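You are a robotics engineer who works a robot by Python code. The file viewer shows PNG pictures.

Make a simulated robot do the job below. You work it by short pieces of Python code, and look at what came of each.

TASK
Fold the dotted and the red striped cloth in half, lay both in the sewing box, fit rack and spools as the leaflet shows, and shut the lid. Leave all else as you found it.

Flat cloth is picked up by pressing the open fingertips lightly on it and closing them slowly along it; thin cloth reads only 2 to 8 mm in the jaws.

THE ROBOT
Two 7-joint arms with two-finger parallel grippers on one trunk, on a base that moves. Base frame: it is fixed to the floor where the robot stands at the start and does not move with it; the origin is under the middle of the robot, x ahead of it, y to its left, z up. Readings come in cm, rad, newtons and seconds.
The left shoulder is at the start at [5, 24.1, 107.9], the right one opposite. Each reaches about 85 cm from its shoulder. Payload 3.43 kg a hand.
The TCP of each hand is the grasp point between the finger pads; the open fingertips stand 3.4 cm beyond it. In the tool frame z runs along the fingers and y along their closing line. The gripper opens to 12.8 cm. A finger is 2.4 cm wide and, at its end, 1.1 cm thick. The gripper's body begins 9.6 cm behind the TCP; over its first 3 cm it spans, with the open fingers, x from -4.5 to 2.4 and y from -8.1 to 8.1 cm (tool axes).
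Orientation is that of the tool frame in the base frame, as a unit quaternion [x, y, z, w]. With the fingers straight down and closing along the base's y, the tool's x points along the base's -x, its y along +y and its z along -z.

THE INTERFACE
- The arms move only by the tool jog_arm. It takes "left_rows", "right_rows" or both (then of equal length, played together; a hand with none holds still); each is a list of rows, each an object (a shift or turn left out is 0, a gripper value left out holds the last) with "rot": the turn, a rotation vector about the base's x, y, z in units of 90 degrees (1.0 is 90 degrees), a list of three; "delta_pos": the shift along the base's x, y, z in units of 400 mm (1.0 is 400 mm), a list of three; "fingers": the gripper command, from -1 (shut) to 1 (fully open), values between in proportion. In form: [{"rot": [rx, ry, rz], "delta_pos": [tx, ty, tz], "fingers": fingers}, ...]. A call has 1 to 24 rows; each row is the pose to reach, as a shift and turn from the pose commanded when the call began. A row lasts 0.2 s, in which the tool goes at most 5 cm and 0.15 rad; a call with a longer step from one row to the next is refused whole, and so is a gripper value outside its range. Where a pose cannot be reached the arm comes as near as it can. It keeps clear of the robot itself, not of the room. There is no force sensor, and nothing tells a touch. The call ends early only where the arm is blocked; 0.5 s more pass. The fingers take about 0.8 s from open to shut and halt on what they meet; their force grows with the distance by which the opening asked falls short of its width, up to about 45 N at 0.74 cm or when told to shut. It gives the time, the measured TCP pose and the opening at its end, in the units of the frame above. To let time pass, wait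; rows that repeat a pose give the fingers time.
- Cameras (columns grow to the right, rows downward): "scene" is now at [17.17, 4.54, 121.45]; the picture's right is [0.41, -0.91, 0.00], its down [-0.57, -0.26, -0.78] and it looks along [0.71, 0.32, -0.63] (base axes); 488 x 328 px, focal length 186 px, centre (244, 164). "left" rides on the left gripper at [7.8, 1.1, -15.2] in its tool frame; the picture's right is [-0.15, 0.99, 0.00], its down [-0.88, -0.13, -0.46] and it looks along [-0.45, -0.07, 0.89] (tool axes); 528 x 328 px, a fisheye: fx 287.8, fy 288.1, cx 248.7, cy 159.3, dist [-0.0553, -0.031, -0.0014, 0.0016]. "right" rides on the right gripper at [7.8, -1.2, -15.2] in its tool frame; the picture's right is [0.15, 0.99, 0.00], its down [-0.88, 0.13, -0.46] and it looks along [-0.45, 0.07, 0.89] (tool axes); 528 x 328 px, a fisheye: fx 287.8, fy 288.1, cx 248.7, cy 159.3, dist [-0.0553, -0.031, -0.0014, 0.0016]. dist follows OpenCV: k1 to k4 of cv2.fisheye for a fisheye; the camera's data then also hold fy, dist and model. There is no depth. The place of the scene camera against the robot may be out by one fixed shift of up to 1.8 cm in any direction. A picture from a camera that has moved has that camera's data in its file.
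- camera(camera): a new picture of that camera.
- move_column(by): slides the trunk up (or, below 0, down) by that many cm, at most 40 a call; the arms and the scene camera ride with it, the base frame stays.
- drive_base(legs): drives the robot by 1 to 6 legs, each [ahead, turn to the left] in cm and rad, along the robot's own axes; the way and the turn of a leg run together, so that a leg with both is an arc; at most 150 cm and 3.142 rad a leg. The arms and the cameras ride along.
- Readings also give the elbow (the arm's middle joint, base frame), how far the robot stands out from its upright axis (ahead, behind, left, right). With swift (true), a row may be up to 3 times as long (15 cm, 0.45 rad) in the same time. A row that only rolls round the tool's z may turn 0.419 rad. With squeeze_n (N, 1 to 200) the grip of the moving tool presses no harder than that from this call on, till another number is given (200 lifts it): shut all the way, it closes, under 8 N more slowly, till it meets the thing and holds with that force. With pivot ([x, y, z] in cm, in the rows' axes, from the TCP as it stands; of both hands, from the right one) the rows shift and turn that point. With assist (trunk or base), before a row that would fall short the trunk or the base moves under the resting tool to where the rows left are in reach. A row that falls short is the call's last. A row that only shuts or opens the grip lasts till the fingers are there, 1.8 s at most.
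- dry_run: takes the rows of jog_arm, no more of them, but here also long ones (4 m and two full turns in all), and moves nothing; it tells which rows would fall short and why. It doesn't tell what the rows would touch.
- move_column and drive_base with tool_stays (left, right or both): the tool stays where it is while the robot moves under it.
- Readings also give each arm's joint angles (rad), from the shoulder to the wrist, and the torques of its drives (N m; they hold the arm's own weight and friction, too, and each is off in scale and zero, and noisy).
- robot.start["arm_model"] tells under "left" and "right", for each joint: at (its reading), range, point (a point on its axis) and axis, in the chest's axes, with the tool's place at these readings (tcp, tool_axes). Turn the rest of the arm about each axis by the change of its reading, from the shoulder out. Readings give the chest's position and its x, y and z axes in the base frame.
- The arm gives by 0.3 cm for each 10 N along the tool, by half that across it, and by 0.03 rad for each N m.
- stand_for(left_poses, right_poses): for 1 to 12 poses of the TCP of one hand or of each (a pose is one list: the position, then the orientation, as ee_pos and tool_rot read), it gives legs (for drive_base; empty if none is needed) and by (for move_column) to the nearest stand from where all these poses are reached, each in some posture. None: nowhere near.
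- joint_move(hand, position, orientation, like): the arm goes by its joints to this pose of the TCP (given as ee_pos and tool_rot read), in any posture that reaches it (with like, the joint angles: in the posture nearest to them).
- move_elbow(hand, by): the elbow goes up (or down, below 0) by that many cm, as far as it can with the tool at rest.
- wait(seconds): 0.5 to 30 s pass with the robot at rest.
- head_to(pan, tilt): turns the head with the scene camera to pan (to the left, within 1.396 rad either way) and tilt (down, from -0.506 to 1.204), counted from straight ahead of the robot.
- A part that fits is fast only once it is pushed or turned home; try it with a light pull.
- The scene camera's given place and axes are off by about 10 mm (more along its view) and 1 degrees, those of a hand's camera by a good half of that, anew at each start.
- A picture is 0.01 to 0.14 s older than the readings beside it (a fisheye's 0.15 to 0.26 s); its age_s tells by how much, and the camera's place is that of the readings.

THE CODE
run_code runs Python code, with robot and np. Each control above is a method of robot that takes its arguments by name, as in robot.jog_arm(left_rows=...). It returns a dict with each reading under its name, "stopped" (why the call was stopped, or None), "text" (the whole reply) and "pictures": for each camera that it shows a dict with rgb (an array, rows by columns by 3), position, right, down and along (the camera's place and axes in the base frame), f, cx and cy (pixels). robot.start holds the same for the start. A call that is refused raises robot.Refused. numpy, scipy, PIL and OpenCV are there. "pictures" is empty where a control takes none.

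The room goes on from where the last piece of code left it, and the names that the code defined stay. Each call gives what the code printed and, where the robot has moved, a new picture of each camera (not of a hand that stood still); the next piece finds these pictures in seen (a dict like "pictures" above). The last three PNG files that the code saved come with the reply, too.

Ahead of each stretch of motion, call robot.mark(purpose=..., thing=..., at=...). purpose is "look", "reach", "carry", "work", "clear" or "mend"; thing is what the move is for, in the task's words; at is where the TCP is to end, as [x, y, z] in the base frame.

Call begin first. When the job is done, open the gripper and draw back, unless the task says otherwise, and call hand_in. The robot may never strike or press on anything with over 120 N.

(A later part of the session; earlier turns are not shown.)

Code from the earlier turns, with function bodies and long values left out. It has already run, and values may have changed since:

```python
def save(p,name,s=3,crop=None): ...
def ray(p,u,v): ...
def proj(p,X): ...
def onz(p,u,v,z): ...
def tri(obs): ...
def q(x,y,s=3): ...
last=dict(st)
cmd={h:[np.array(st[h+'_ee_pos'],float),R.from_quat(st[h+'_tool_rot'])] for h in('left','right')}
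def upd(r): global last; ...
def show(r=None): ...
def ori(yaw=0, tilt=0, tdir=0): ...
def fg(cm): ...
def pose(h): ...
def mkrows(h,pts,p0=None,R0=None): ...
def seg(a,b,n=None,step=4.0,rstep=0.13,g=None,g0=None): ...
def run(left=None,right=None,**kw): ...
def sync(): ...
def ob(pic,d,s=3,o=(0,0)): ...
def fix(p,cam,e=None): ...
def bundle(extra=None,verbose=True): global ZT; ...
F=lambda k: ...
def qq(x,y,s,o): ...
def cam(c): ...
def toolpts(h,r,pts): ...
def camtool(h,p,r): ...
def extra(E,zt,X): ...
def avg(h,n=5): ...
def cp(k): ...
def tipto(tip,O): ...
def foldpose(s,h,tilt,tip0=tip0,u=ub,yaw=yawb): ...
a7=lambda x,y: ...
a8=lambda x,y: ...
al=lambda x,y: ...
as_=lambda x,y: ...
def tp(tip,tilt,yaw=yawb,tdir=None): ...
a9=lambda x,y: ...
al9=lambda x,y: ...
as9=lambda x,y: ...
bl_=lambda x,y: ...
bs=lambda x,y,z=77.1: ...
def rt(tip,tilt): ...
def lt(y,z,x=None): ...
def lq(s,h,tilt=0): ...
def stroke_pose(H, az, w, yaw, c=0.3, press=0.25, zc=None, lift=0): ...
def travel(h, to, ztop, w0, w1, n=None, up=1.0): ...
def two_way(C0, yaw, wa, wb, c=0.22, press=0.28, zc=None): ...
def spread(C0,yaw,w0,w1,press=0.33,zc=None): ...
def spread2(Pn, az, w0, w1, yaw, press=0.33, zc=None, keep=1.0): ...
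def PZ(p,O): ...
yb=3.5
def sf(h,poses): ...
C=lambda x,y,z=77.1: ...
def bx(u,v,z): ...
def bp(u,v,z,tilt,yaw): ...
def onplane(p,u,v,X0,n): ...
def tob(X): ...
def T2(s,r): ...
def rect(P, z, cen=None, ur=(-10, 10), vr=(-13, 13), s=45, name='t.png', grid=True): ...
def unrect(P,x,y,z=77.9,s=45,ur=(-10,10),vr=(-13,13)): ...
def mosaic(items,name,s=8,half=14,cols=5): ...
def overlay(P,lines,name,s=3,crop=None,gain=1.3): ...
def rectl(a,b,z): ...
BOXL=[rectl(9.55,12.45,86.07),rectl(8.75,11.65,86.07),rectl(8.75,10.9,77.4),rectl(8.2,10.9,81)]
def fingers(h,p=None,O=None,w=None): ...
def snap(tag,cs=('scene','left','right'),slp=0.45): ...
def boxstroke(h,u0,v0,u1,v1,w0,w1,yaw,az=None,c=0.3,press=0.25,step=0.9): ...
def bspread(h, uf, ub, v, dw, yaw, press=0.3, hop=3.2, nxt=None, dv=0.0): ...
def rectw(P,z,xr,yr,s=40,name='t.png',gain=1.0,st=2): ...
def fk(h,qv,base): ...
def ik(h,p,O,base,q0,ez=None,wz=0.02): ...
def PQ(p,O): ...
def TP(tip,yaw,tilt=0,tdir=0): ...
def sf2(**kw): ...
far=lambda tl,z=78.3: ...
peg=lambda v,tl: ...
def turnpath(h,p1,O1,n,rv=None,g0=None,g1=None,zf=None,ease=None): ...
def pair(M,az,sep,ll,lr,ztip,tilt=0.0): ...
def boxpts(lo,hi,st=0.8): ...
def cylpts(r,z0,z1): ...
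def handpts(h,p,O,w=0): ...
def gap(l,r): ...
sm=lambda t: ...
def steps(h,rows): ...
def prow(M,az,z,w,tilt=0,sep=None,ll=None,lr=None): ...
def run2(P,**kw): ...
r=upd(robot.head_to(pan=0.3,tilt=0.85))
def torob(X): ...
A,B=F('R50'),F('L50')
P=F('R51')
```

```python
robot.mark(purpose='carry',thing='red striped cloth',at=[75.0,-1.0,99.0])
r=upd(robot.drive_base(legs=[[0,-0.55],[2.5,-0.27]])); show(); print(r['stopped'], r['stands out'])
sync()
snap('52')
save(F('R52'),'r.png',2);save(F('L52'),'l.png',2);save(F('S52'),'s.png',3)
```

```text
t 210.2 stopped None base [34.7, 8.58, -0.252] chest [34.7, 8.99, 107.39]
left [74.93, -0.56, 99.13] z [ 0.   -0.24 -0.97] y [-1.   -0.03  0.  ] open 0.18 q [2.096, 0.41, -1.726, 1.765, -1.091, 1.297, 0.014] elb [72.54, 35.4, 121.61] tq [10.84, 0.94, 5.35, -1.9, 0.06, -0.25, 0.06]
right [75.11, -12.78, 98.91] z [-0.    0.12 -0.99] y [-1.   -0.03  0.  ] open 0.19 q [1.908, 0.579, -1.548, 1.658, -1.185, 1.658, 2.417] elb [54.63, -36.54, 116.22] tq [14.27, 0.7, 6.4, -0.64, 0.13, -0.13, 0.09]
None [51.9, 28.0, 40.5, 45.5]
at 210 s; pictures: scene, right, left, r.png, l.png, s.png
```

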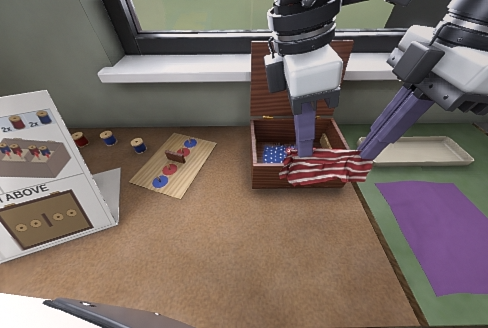

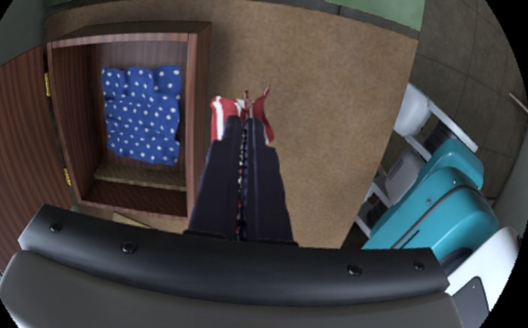

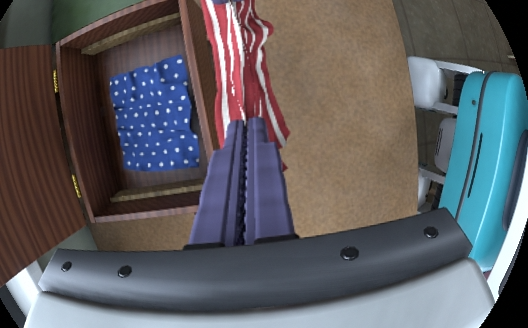

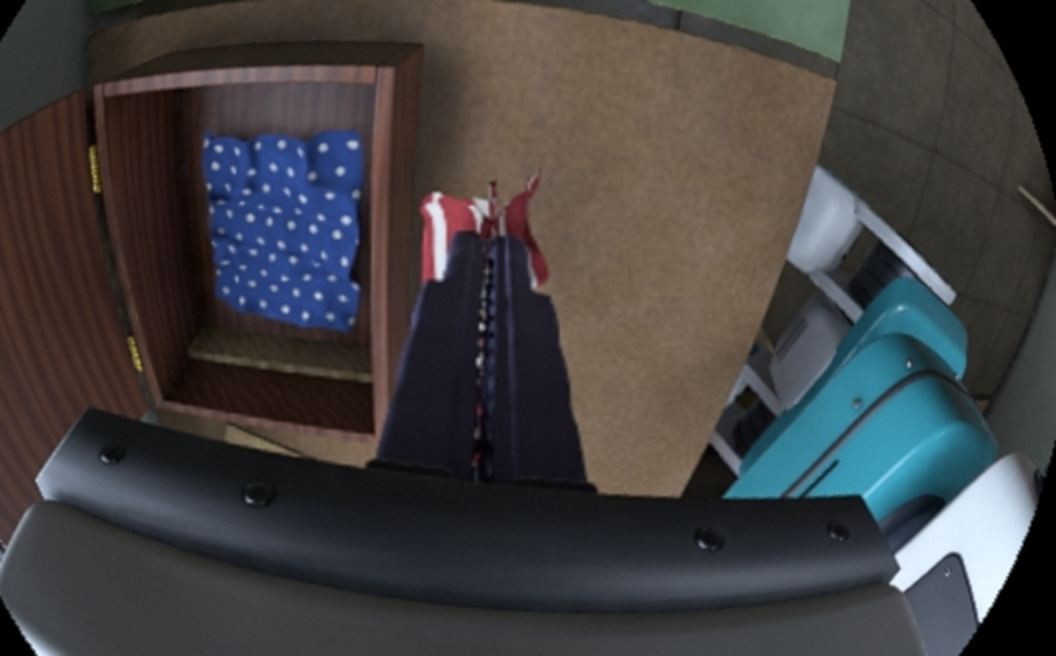

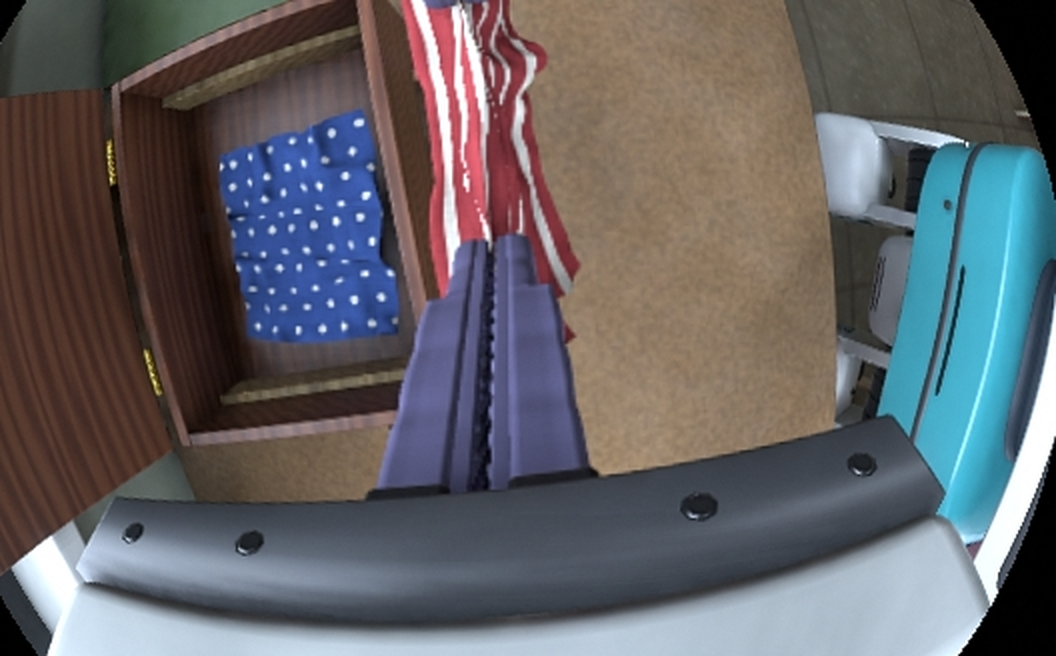

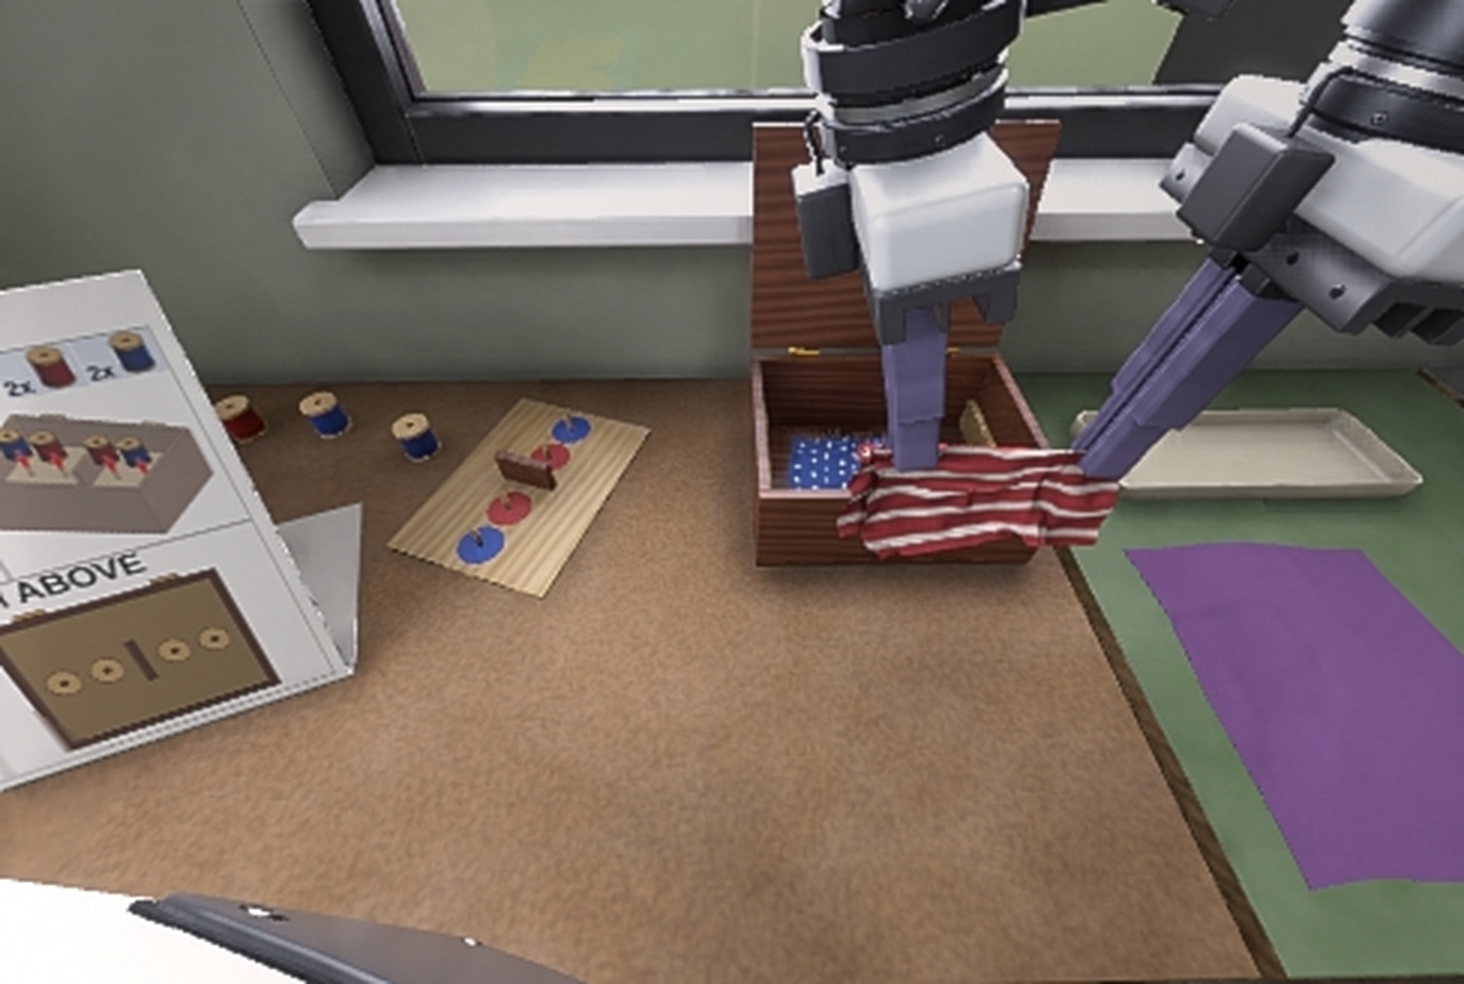

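```python
overlay(F('R52'),BOXL,'a.png',5,(20,0,290,240));overlay(F('L52'),BOXL,'b.png',5,(20,0,290,240));overlay(F('S52'),BOXL+fingers('left')+fingers('right'),'c.png',8,(240,90,390,200))
```

```text
at 210 s; pictures: a.png, b.png, c.png
```

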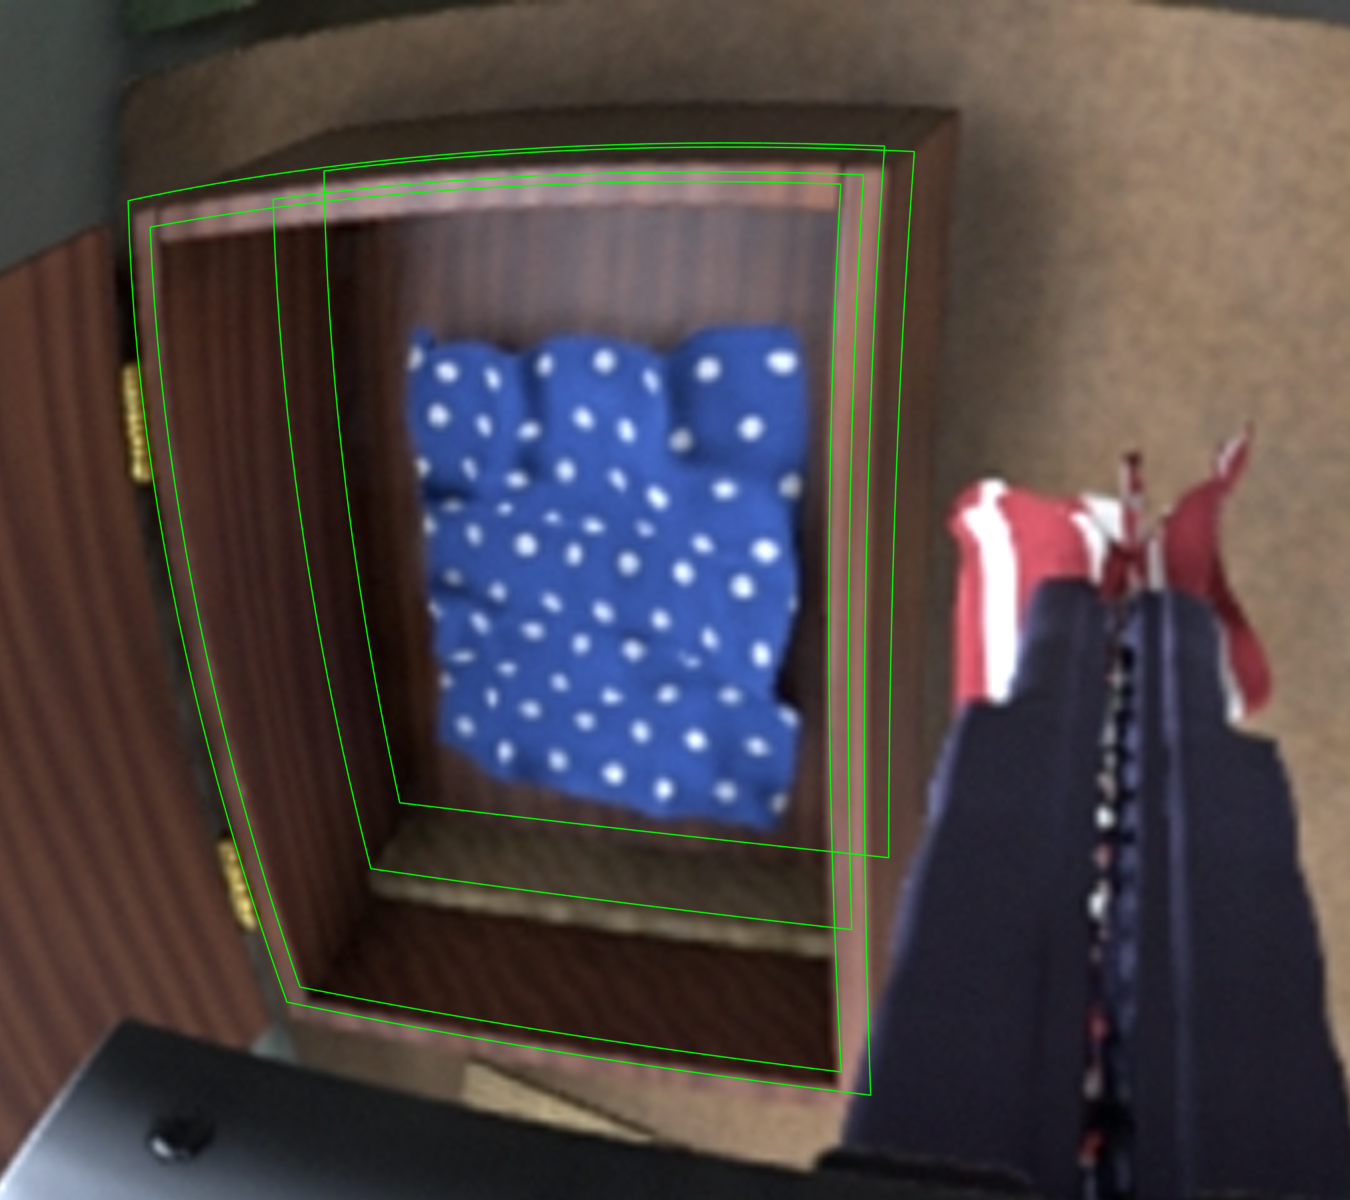

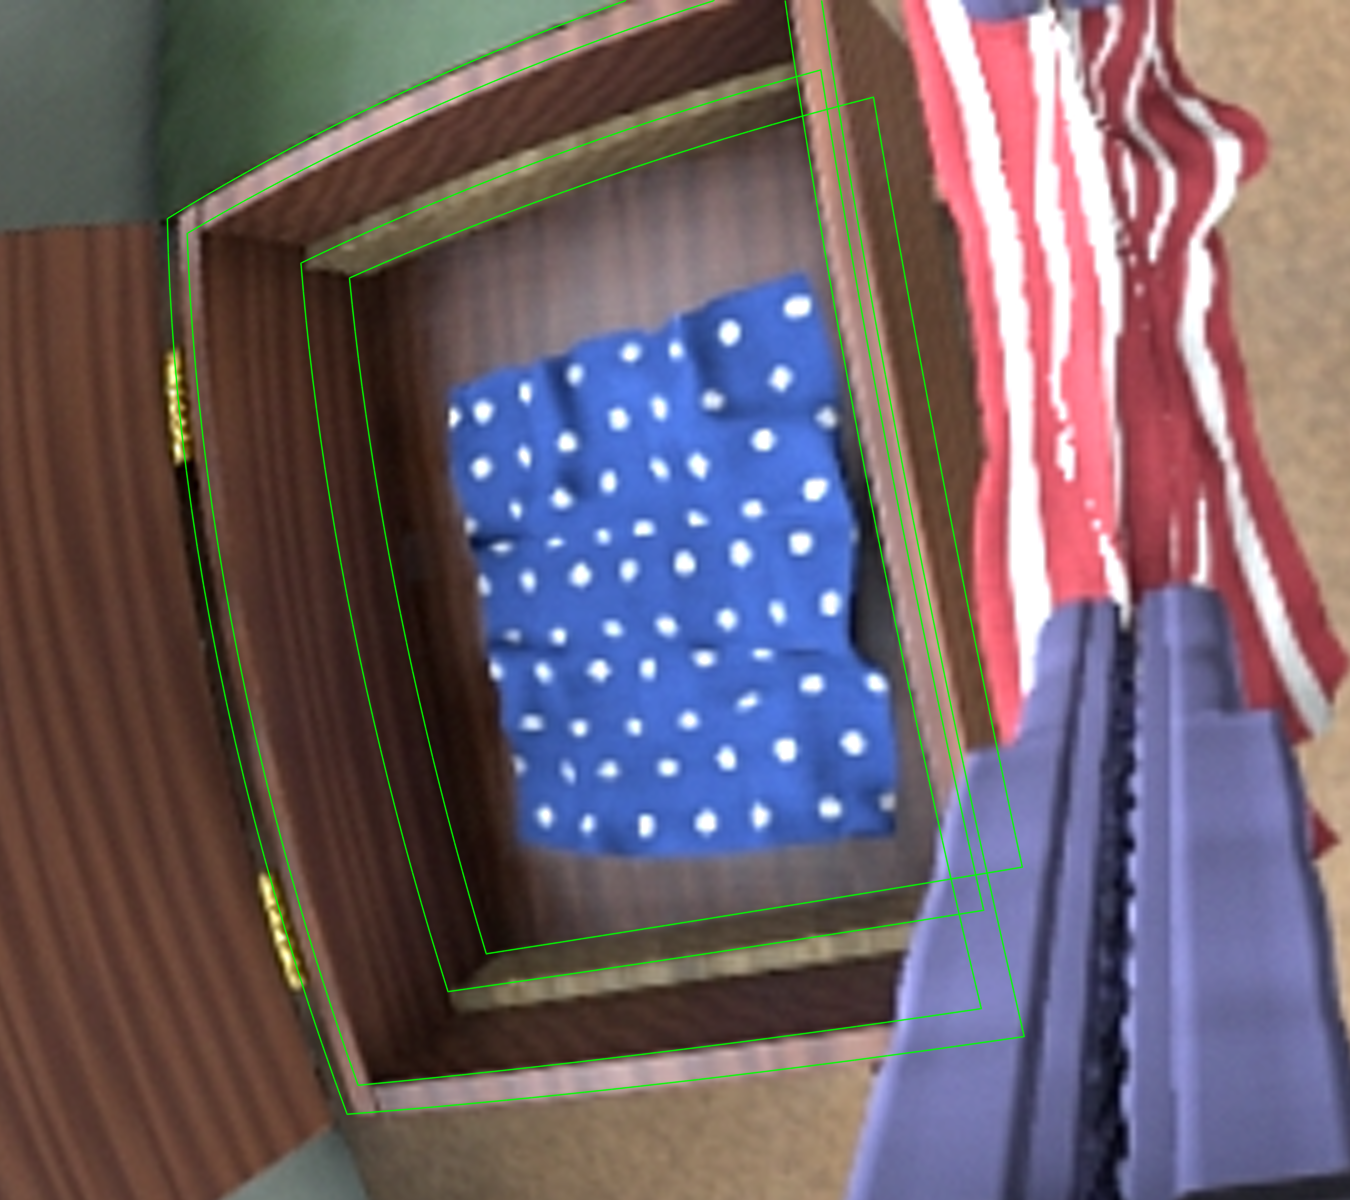

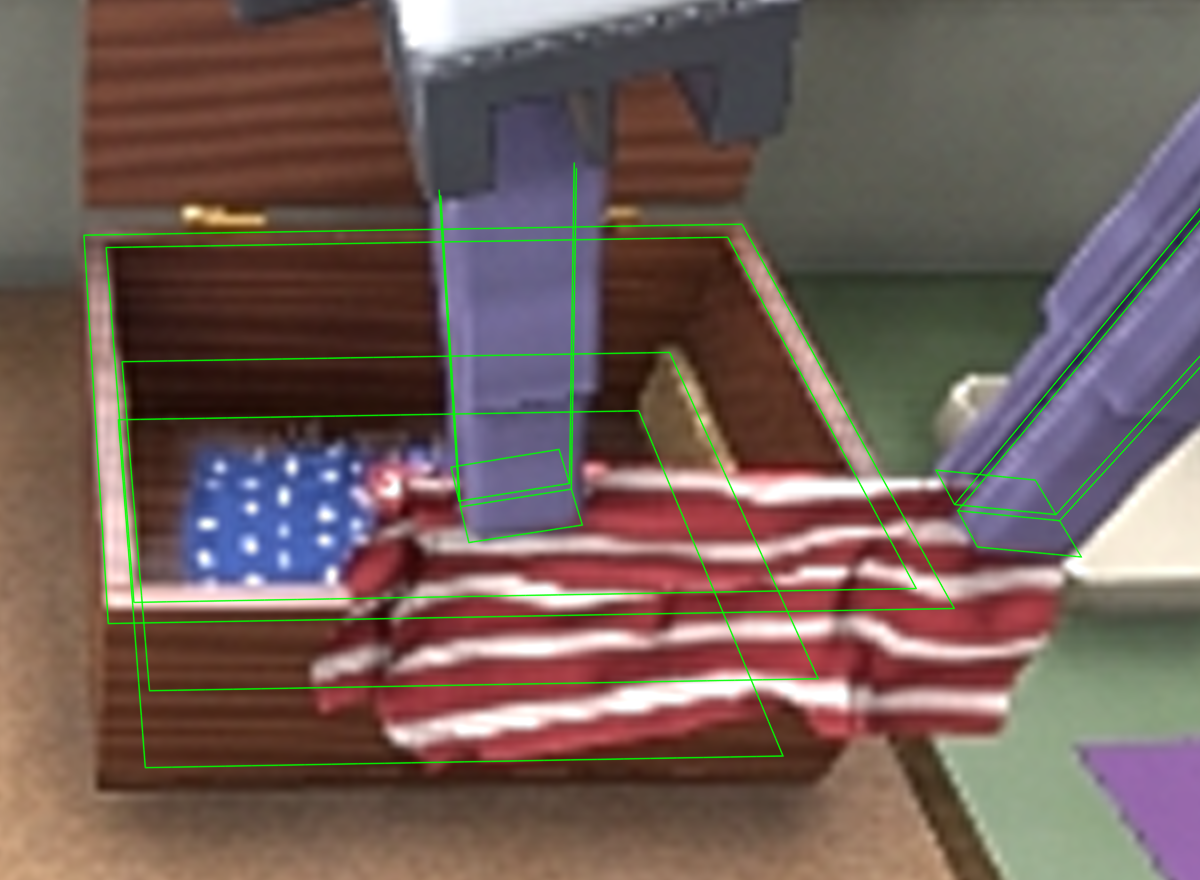

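```python
def T3(obs): 
    X,e=tri(obs);return X,np.round(np.abs(e).max(),1)
pl,Ol=pose('left');pr,Or=pose('right')
Mt=(pl+Ol.apply([0,0,3.4])+pr+Or.apply([0,0,3.4]))/2
X,e=T3([(F('R52'),*qq(1250,425,5,(20,0))),(F('S52'),*qq(1005,735,8,(240,90)))]);print('top right corner rel',X-Mt,e)
X,e=T3([(F('L52'),*qq(1338,843,5,(20,0))),(F('S52'),*qq(322,712,8,(240,90)))]);print('bottom left corner rel',X-Mt,e)
X,e=T3([(F('L52'),*qq(1350,665,5,(20,0))),(F('S52'),*qq(425,772,8,(240,90)))]);print('top left corner rel',X-Mt,e)
dd=pr-pl;az0=np.degrees(np.arctan2(dd[1],dd[0]));print(Mt,az0)
AZB=yb-90;u0,v0=tob(Mt)[:2];print(u0,v0)
path=[(u0+1.6,v0+.3,95.5),(u0+4.6,v0+.9,95.4),(u0+8,-0.9,95.1),(-4.4,-0.4,94.3),(-3.7,-0.3,92),(-3.6,-0.3,89),(-3.6,-0.3,86.5),(-3.4,-0.3,84.8),(-2.5,-0.3,83.9),(-1.3,-0.3,83.2),(-0.1,-0.3,82.4),(1.0,-0.3,81.4),(1.8,-0.3,80.3),(2.1,-0.3,79.3)]
P=[prow(bx(u,v,0),az0+(AZB-az0)*min(1,(i+1)/4),z,0) for i,(u,v,z) in enumerate(path)]
Lr=[p[0] for p in P];Rr=[p[1] for p in P]
print(steps('left',Lr),steps('right',Rr))
d=robot.dry_run(left_rows=mkrows('left',Lr),right_rows=mkrows('right',Rr))['text'];print(d[:600])
```

```text
top right corner rel [-1.87 -7.33 -5.77] 0.8
bottom left corner rel [-2.88  9.33 -4.46] 0.4
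top left corner rel [-3.46  6.6  -6.03] 1.5
[75.02 -6.88 95.68] -89.15609701174075
-14.42 -1.64
(np.float64(3.345159320330751), 0.011589409526814533) (np.float64(3.4840581764327196), 0.011589409526815059)
every row is in reach
at 210 s; pictures: scene
```

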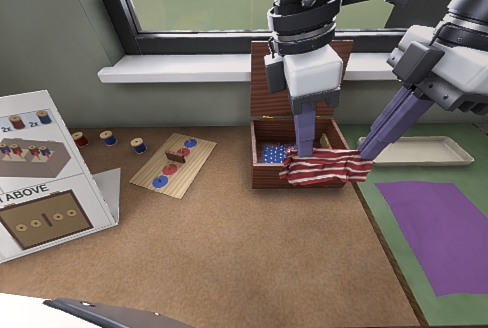

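```python
path=[(u,(v if i<3 else -0.8),z) for i,(u,v,z) in enumerate(path)]
P=[prow(bx(u,v,0),az0+(AZB-az0)*min(1,(i+1)/4),z,0) for i,(u,v,z) in enumerate(path)]
robot.mark(purpose='carry',thing='red striped cloth',at=P[-1][0][0].tolist())
run2(P); show()
snap('53')
save(F('R53'),'r.png',3);save(F('L53'),'l.png',3);save(F('S53'),'s.png',8,(240,90,390,200))
```

```text
t 213.6 stopped None base [34.71, 8.58, -0.252] chest [34.6, 8.99, 107.68]
left [91.08, 1.09, 82.76] z [ 0.02 -0.24 -0.97] y [-1.   -0.06 -0.  ] open 0.18 q [1.709, 0.354, -1.866, 1.276, -1.278, 1.148, -0.407] elb [76.44, 32.64, 110.81] tq [14.6, 1.0, 5.72, 0.12, 0.01, -0.39, 0.1]
right [91.79, -10.83, 82.79] z [-0.01  0.12 -0.99] y [-1.   -0.06  0.  ] open 0.19 q [1.58, 0.077, -1.667, 0.728, -1.374, 1.473, 1.897] elb [63.67, -23.88, 107.55] tq [18.57, 1.28, 4.56, 0.52, 0.04, -0.14, 0.16]
at 214 s; pictures: scene, right, left, r.png, l.png, s.png
```

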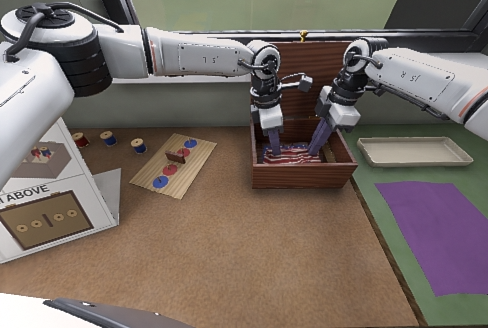

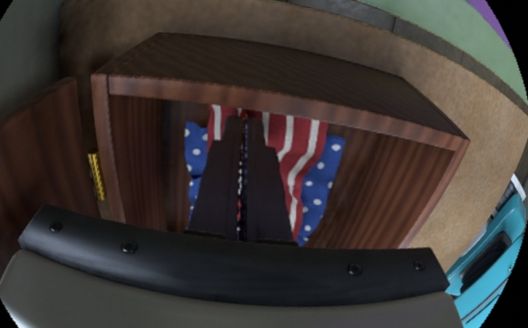

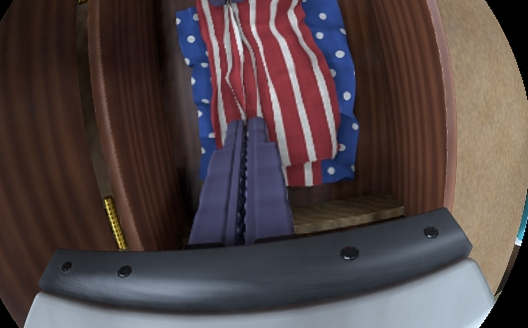

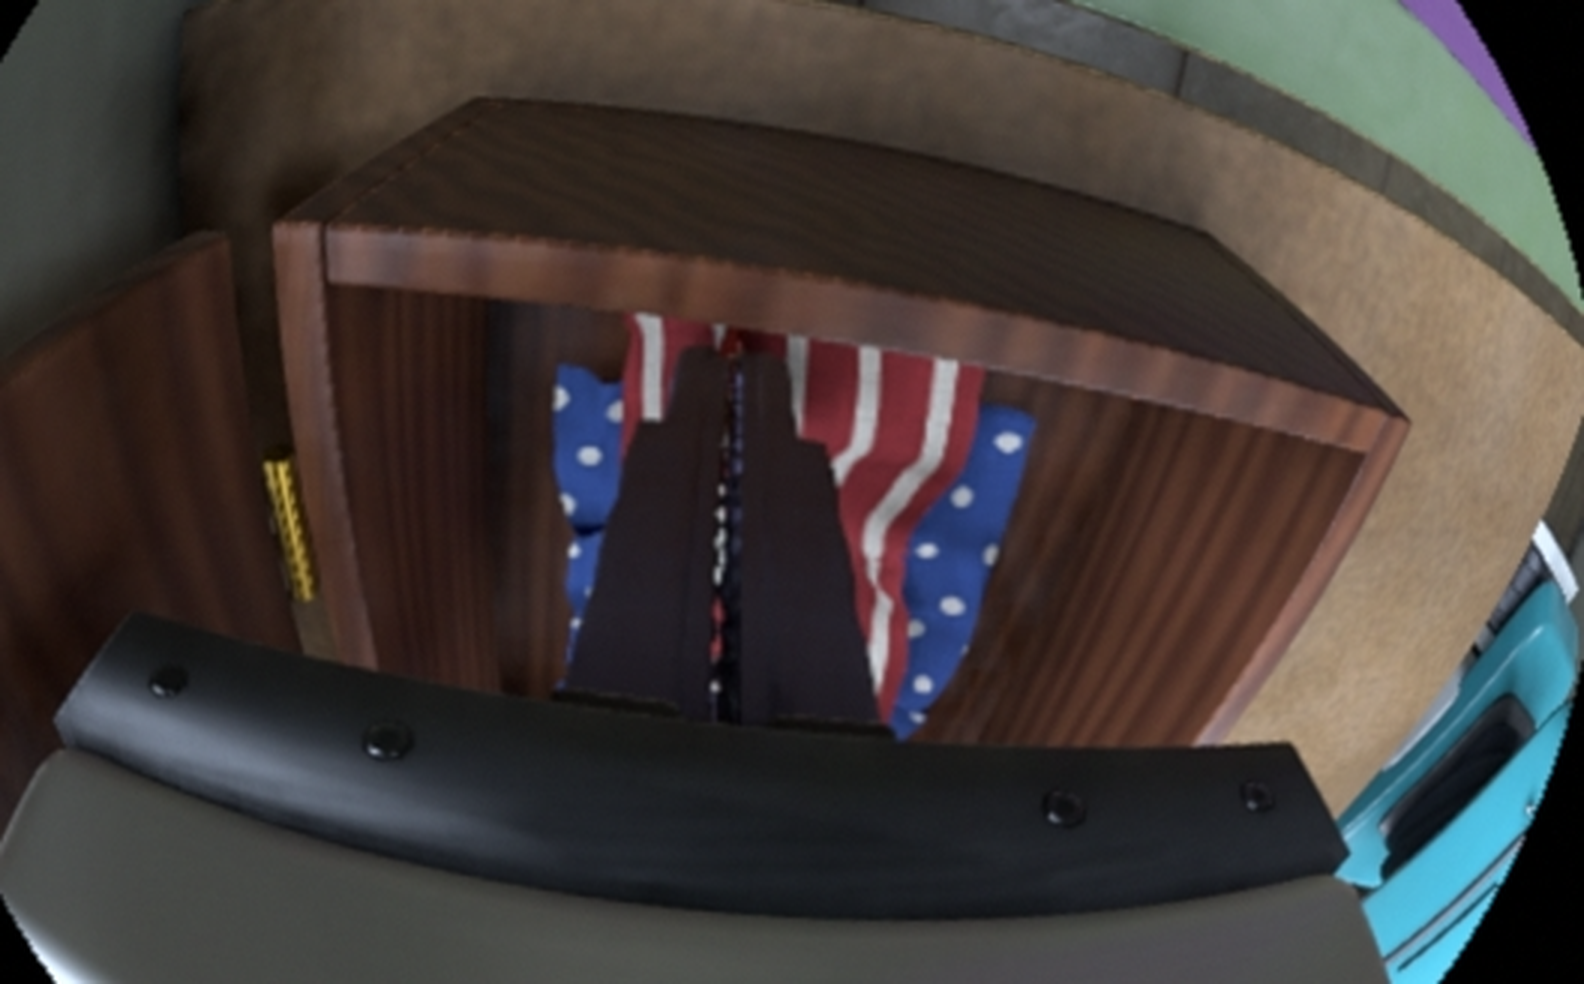

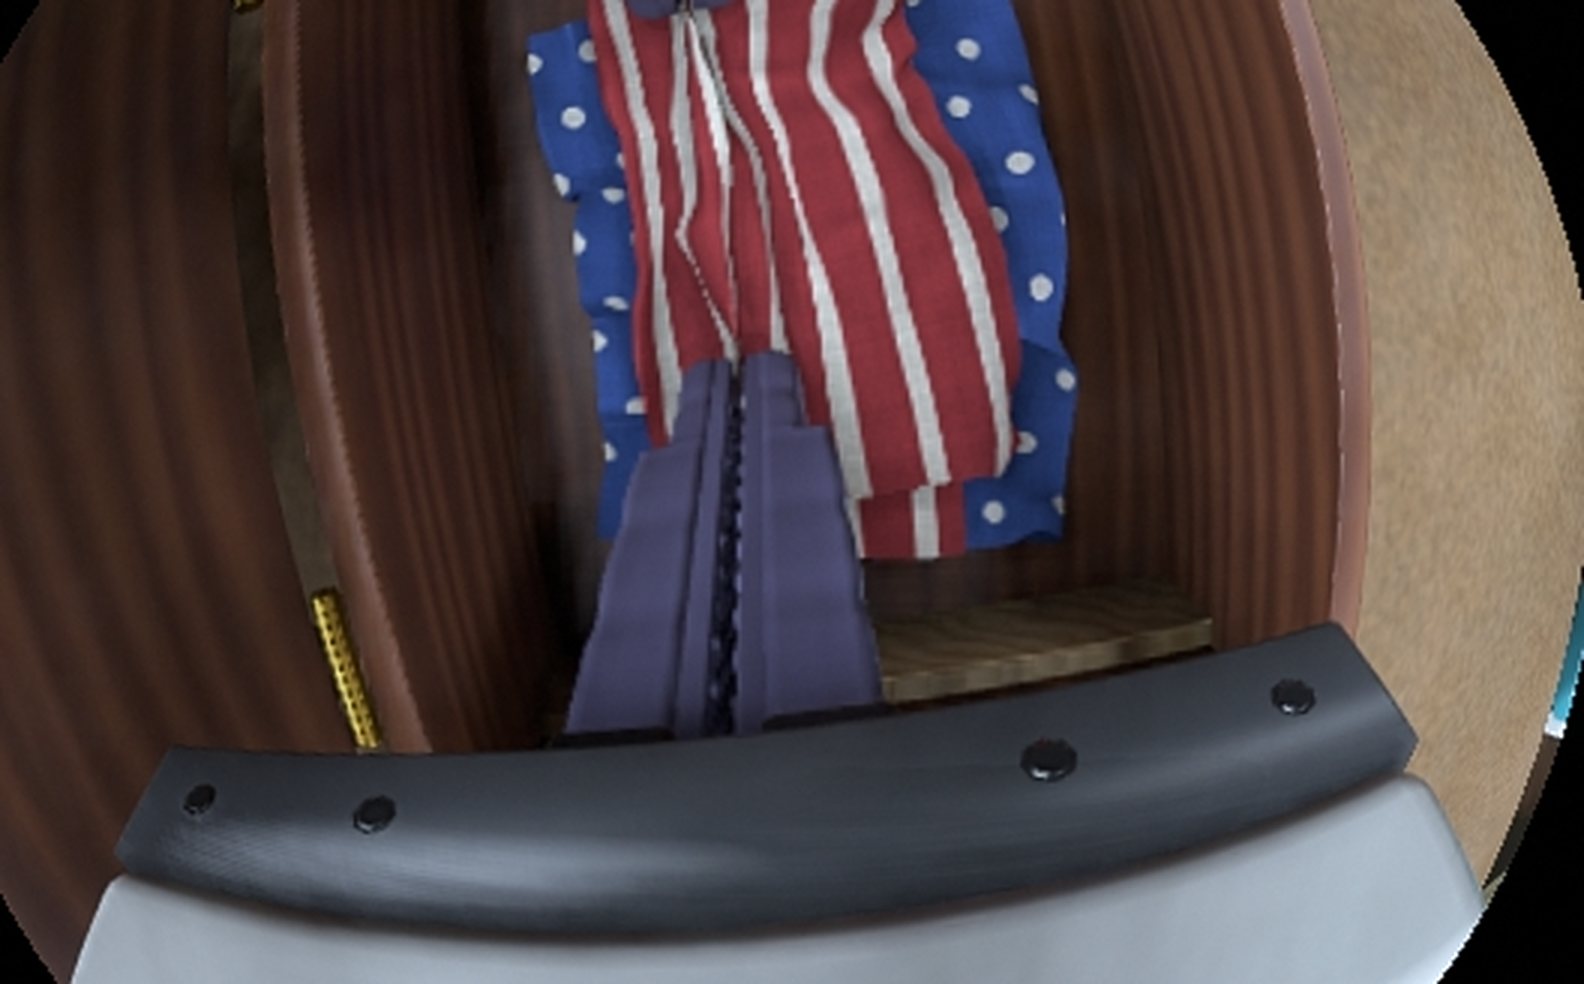

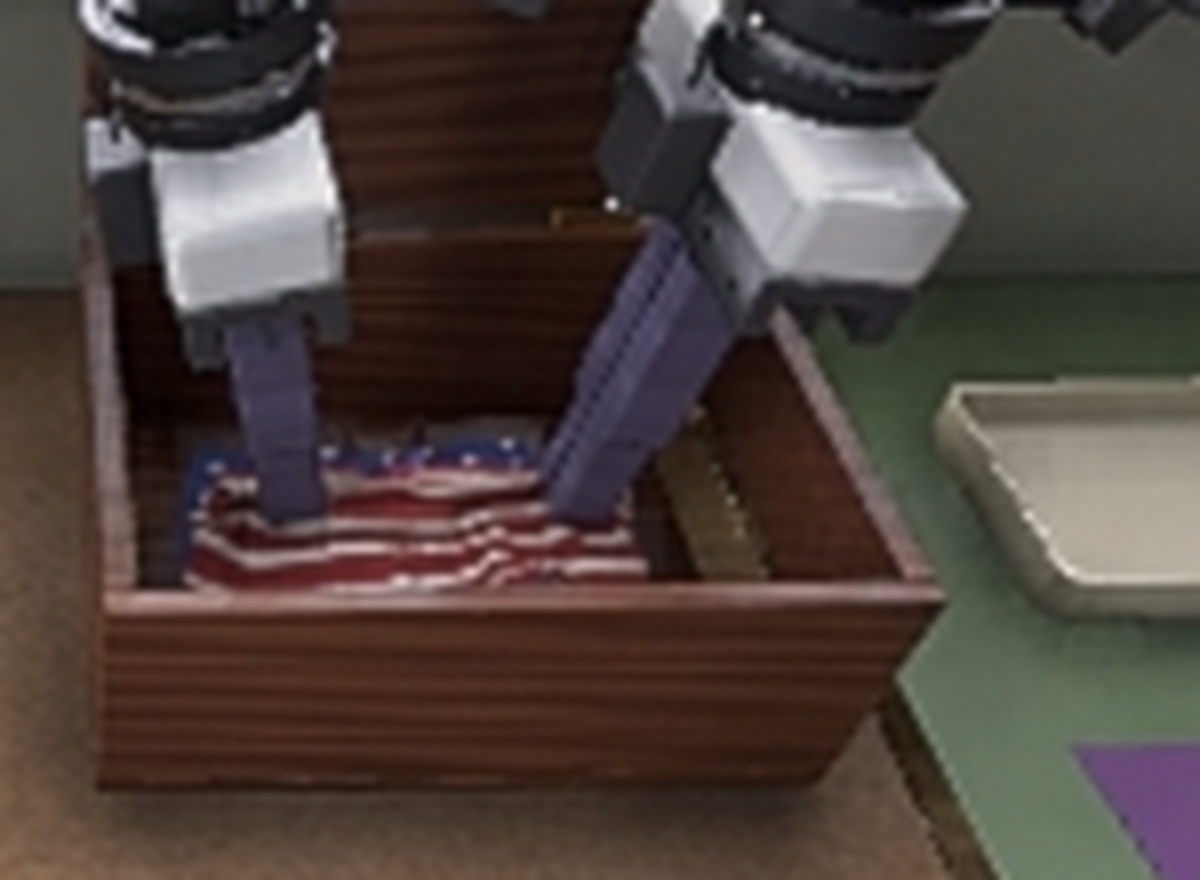

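```python
P=[prow(bx(2.15,-0.8,0),AZB,z,0) for z in (78.5,77.98,77.98)]
run2(P); show(); print(cmd['left'][0],cmd['right'][0])
P=[prow(bx(2.15+0.2*w,-0.8,0),AZB,77.95,w) for w in (0.6,1.2,1.8,2.4,2.9,2.9)]
P+=[prow(bx(2.73,-0.8,0),AZB,z,2.9) for z in (78.6,80,82)]
robot.mark(purpose='clear',thing='red striped cloth',at=P[-1][0][0].tolist())
run2(P); show()
snap('54')
save(F('R54'),'r.png',3);save(F('L54'),'l.png',3);rect(F('L54'),78.4,name='t1.png')
```

```text
t 214.5 stopped None base [34.7, 8.58, -0.252] chest [34.58, 8.92, 107.66]
left [91.2, 1.12, 81.69] z [ 0.02 -0.24 -0.97] y [-1.   -0.06 -0.  ] open 0.18 q [1.688, 0.353, -1.871, 1.265, -1.288, 1.133, -0.414] elb [76.51, 32.55, 110.3] tq [12.15, 0.12, 4.63, -0.36, -0.14, -0.39, 0.13]
right [91.79, -10.86, 81.63] z [-0.01  0.12 -0.99] y [-1.   -0.06 -0.  ] open 0.19 q [1.56, 0.07, -1.672, 0.716, -1.381, 1.456, 1.89] elb [63.82, -23.57, 106.89] tq [16.9, 0.97, 3.82, 0.75, 0.11, -0.06, 0.12]
[91.12  1.18 81.51] [ 91.86 -10.83  81.47]
t 216.9 stopped None base [34.71, 8.58, -0.252] chest [34.66, 8.89, 107.6]
left [91.68, 1.16, 85.44] z [ 0.02 -0.25 -0.97] y [-1.   -0.06 -0.  ] open 2.98 q [1.738, 0.358, -1.833, 1.248, -1.253, 1.204, -0.436] elb [76.2, 32.72, 111.88] tq [14.61, 0.41, 6.16, -0.83, 0.15, -0.39, 0.08]
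right [92.39, -10.74, 85.32] z [-0.01  0.12 -0.99] y [-1.   -0.06 -0.  ] open 2.91 q [1.62, 0.044, -1.653, 0.661, -1.361, 1.522, 1.876] elb [63.95, -22.7, 108.74] tq [18.67, 0.54, 4.29, 0.05, 0.13, -0.01, 0.1]
at 217 s; pictures: scene, right, left, r.png, l.png, t1.png
```

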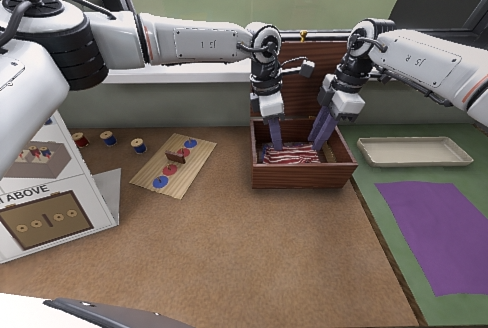

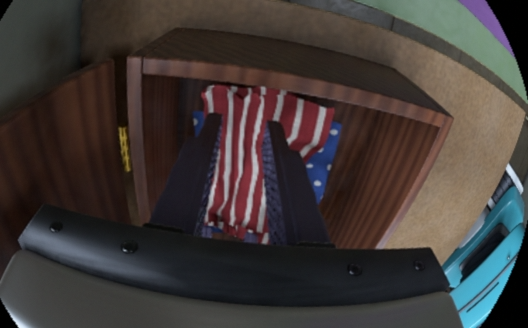

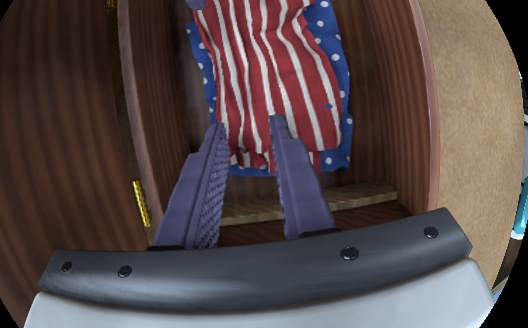

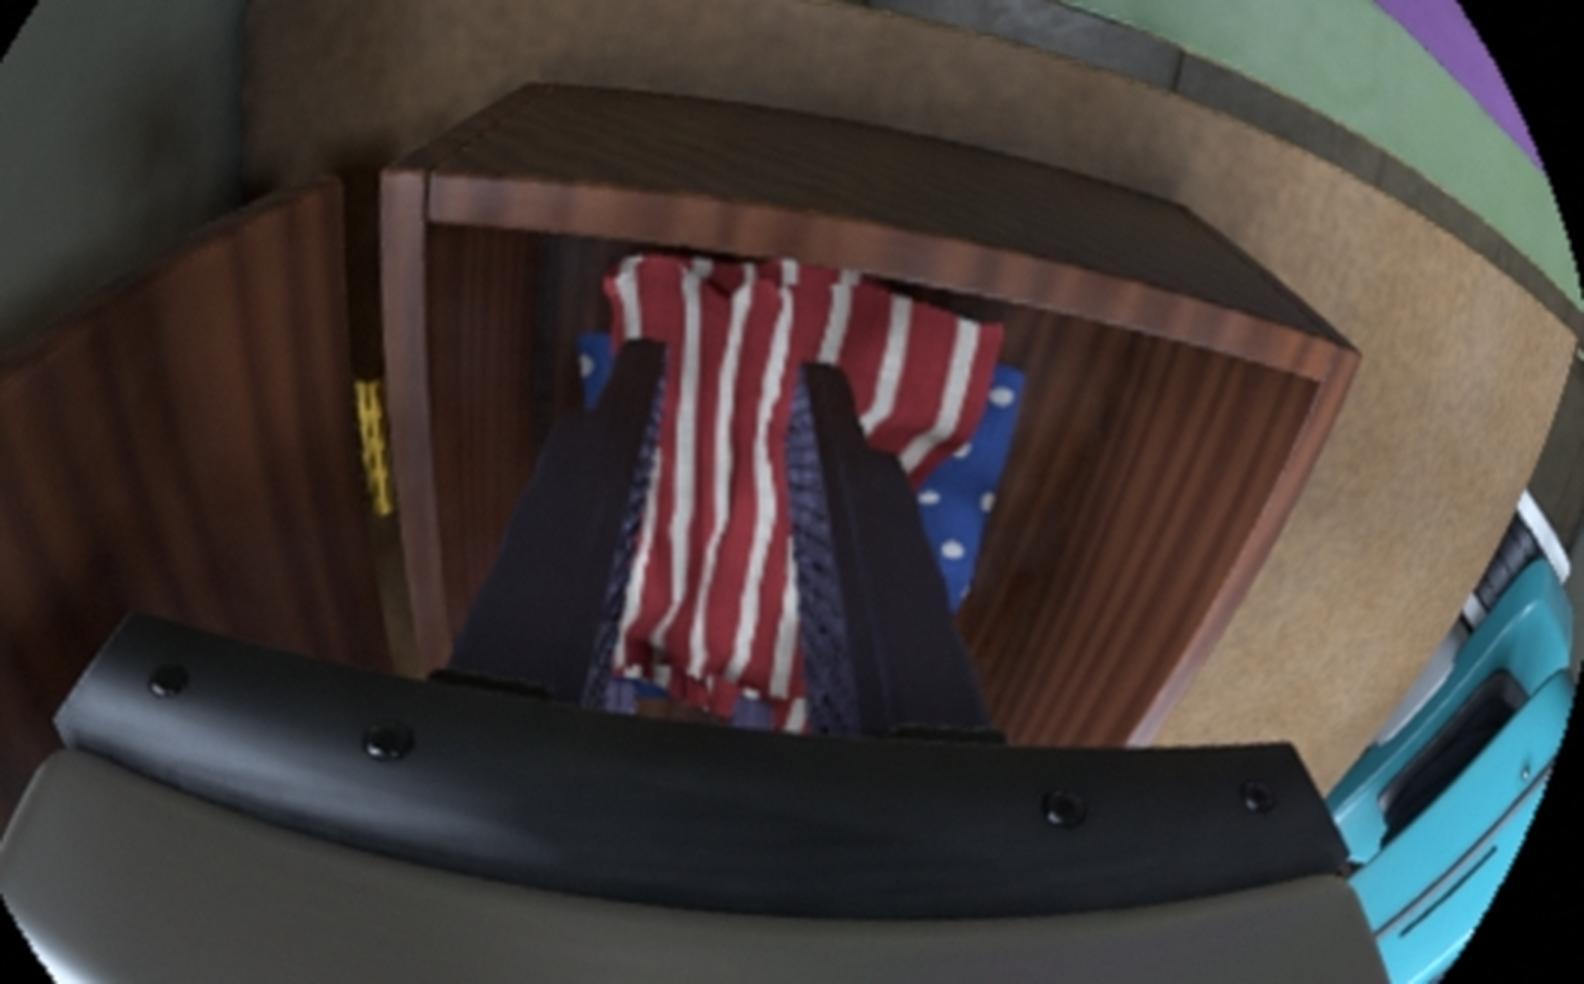

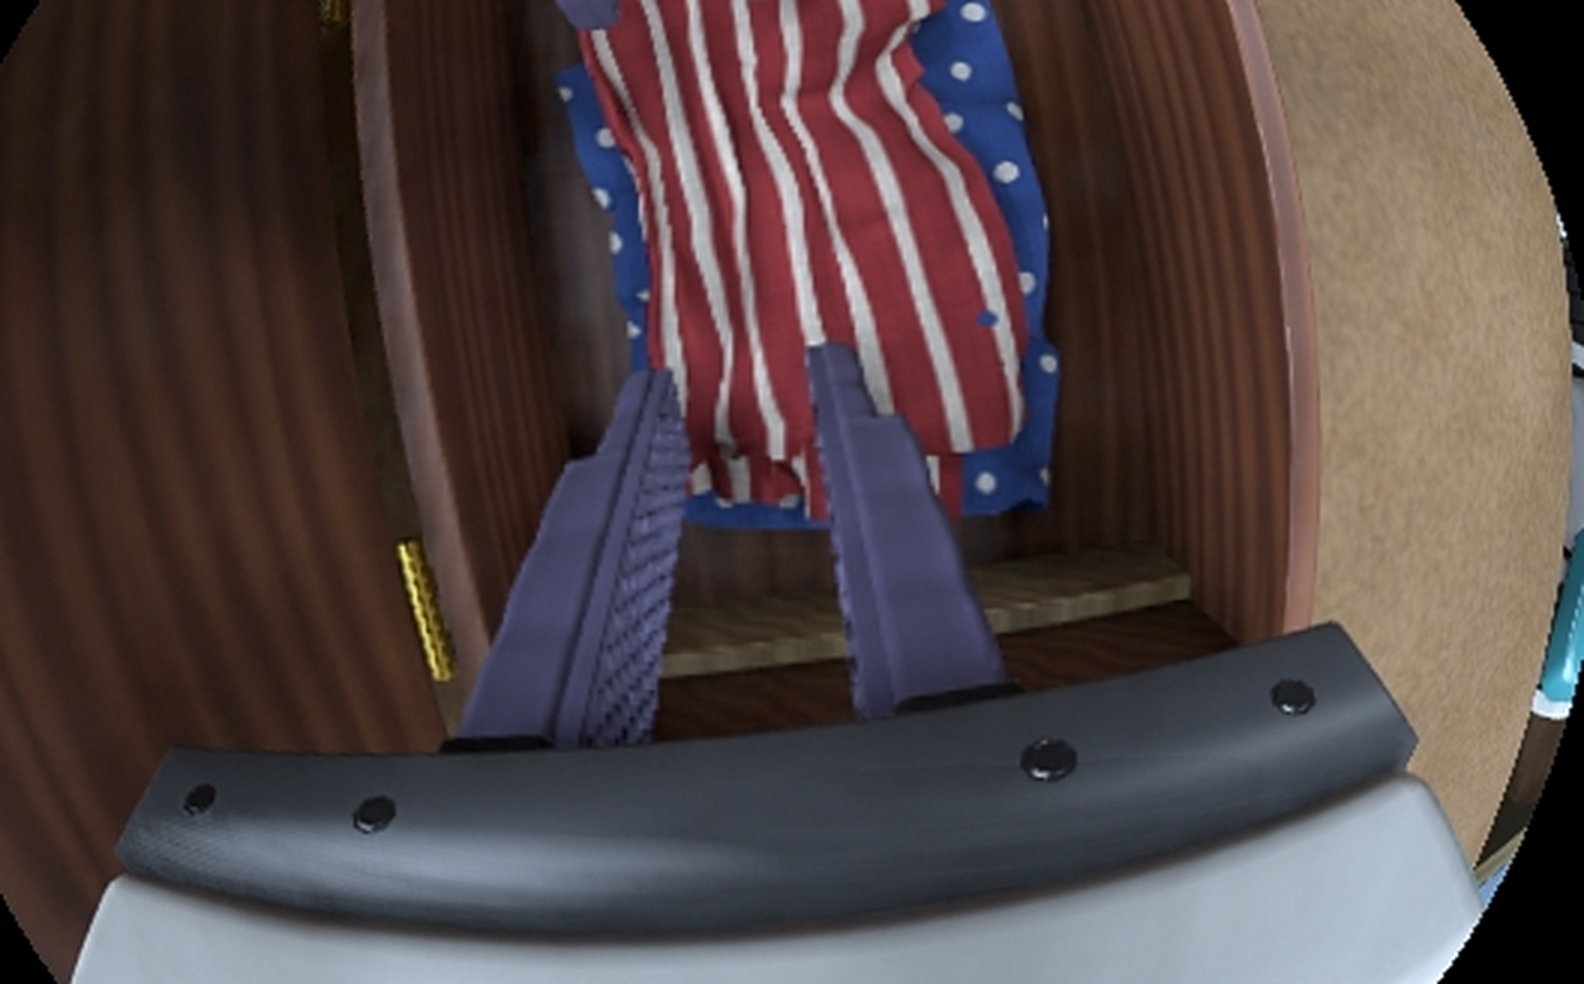

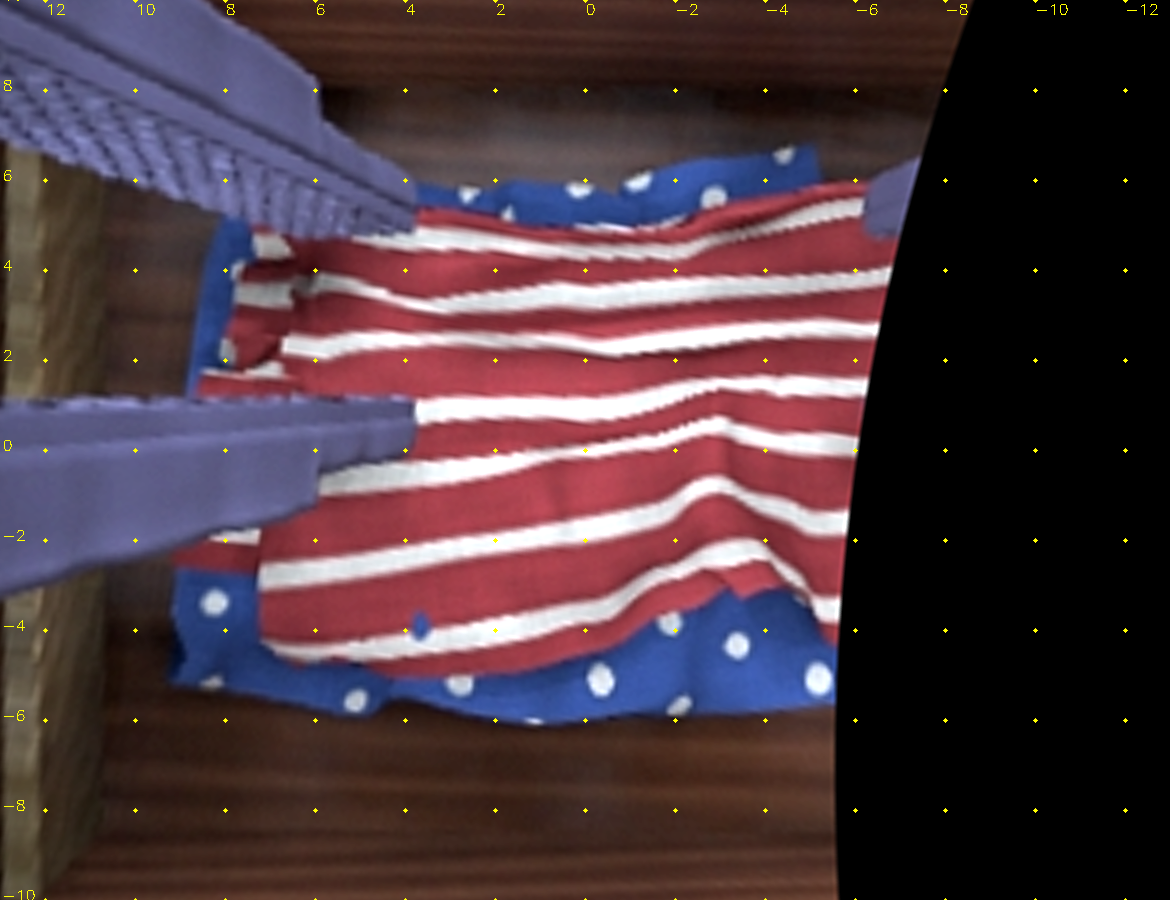

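```python
rect(F('R54'),78.4,name='t1.png');rect(F('L52'),78.4,name='t2.png');rect(F('L53'),78.4,name='t3.png')
```

```text
at 217 s; pictures: t1.png, t2.png, t3.png
```

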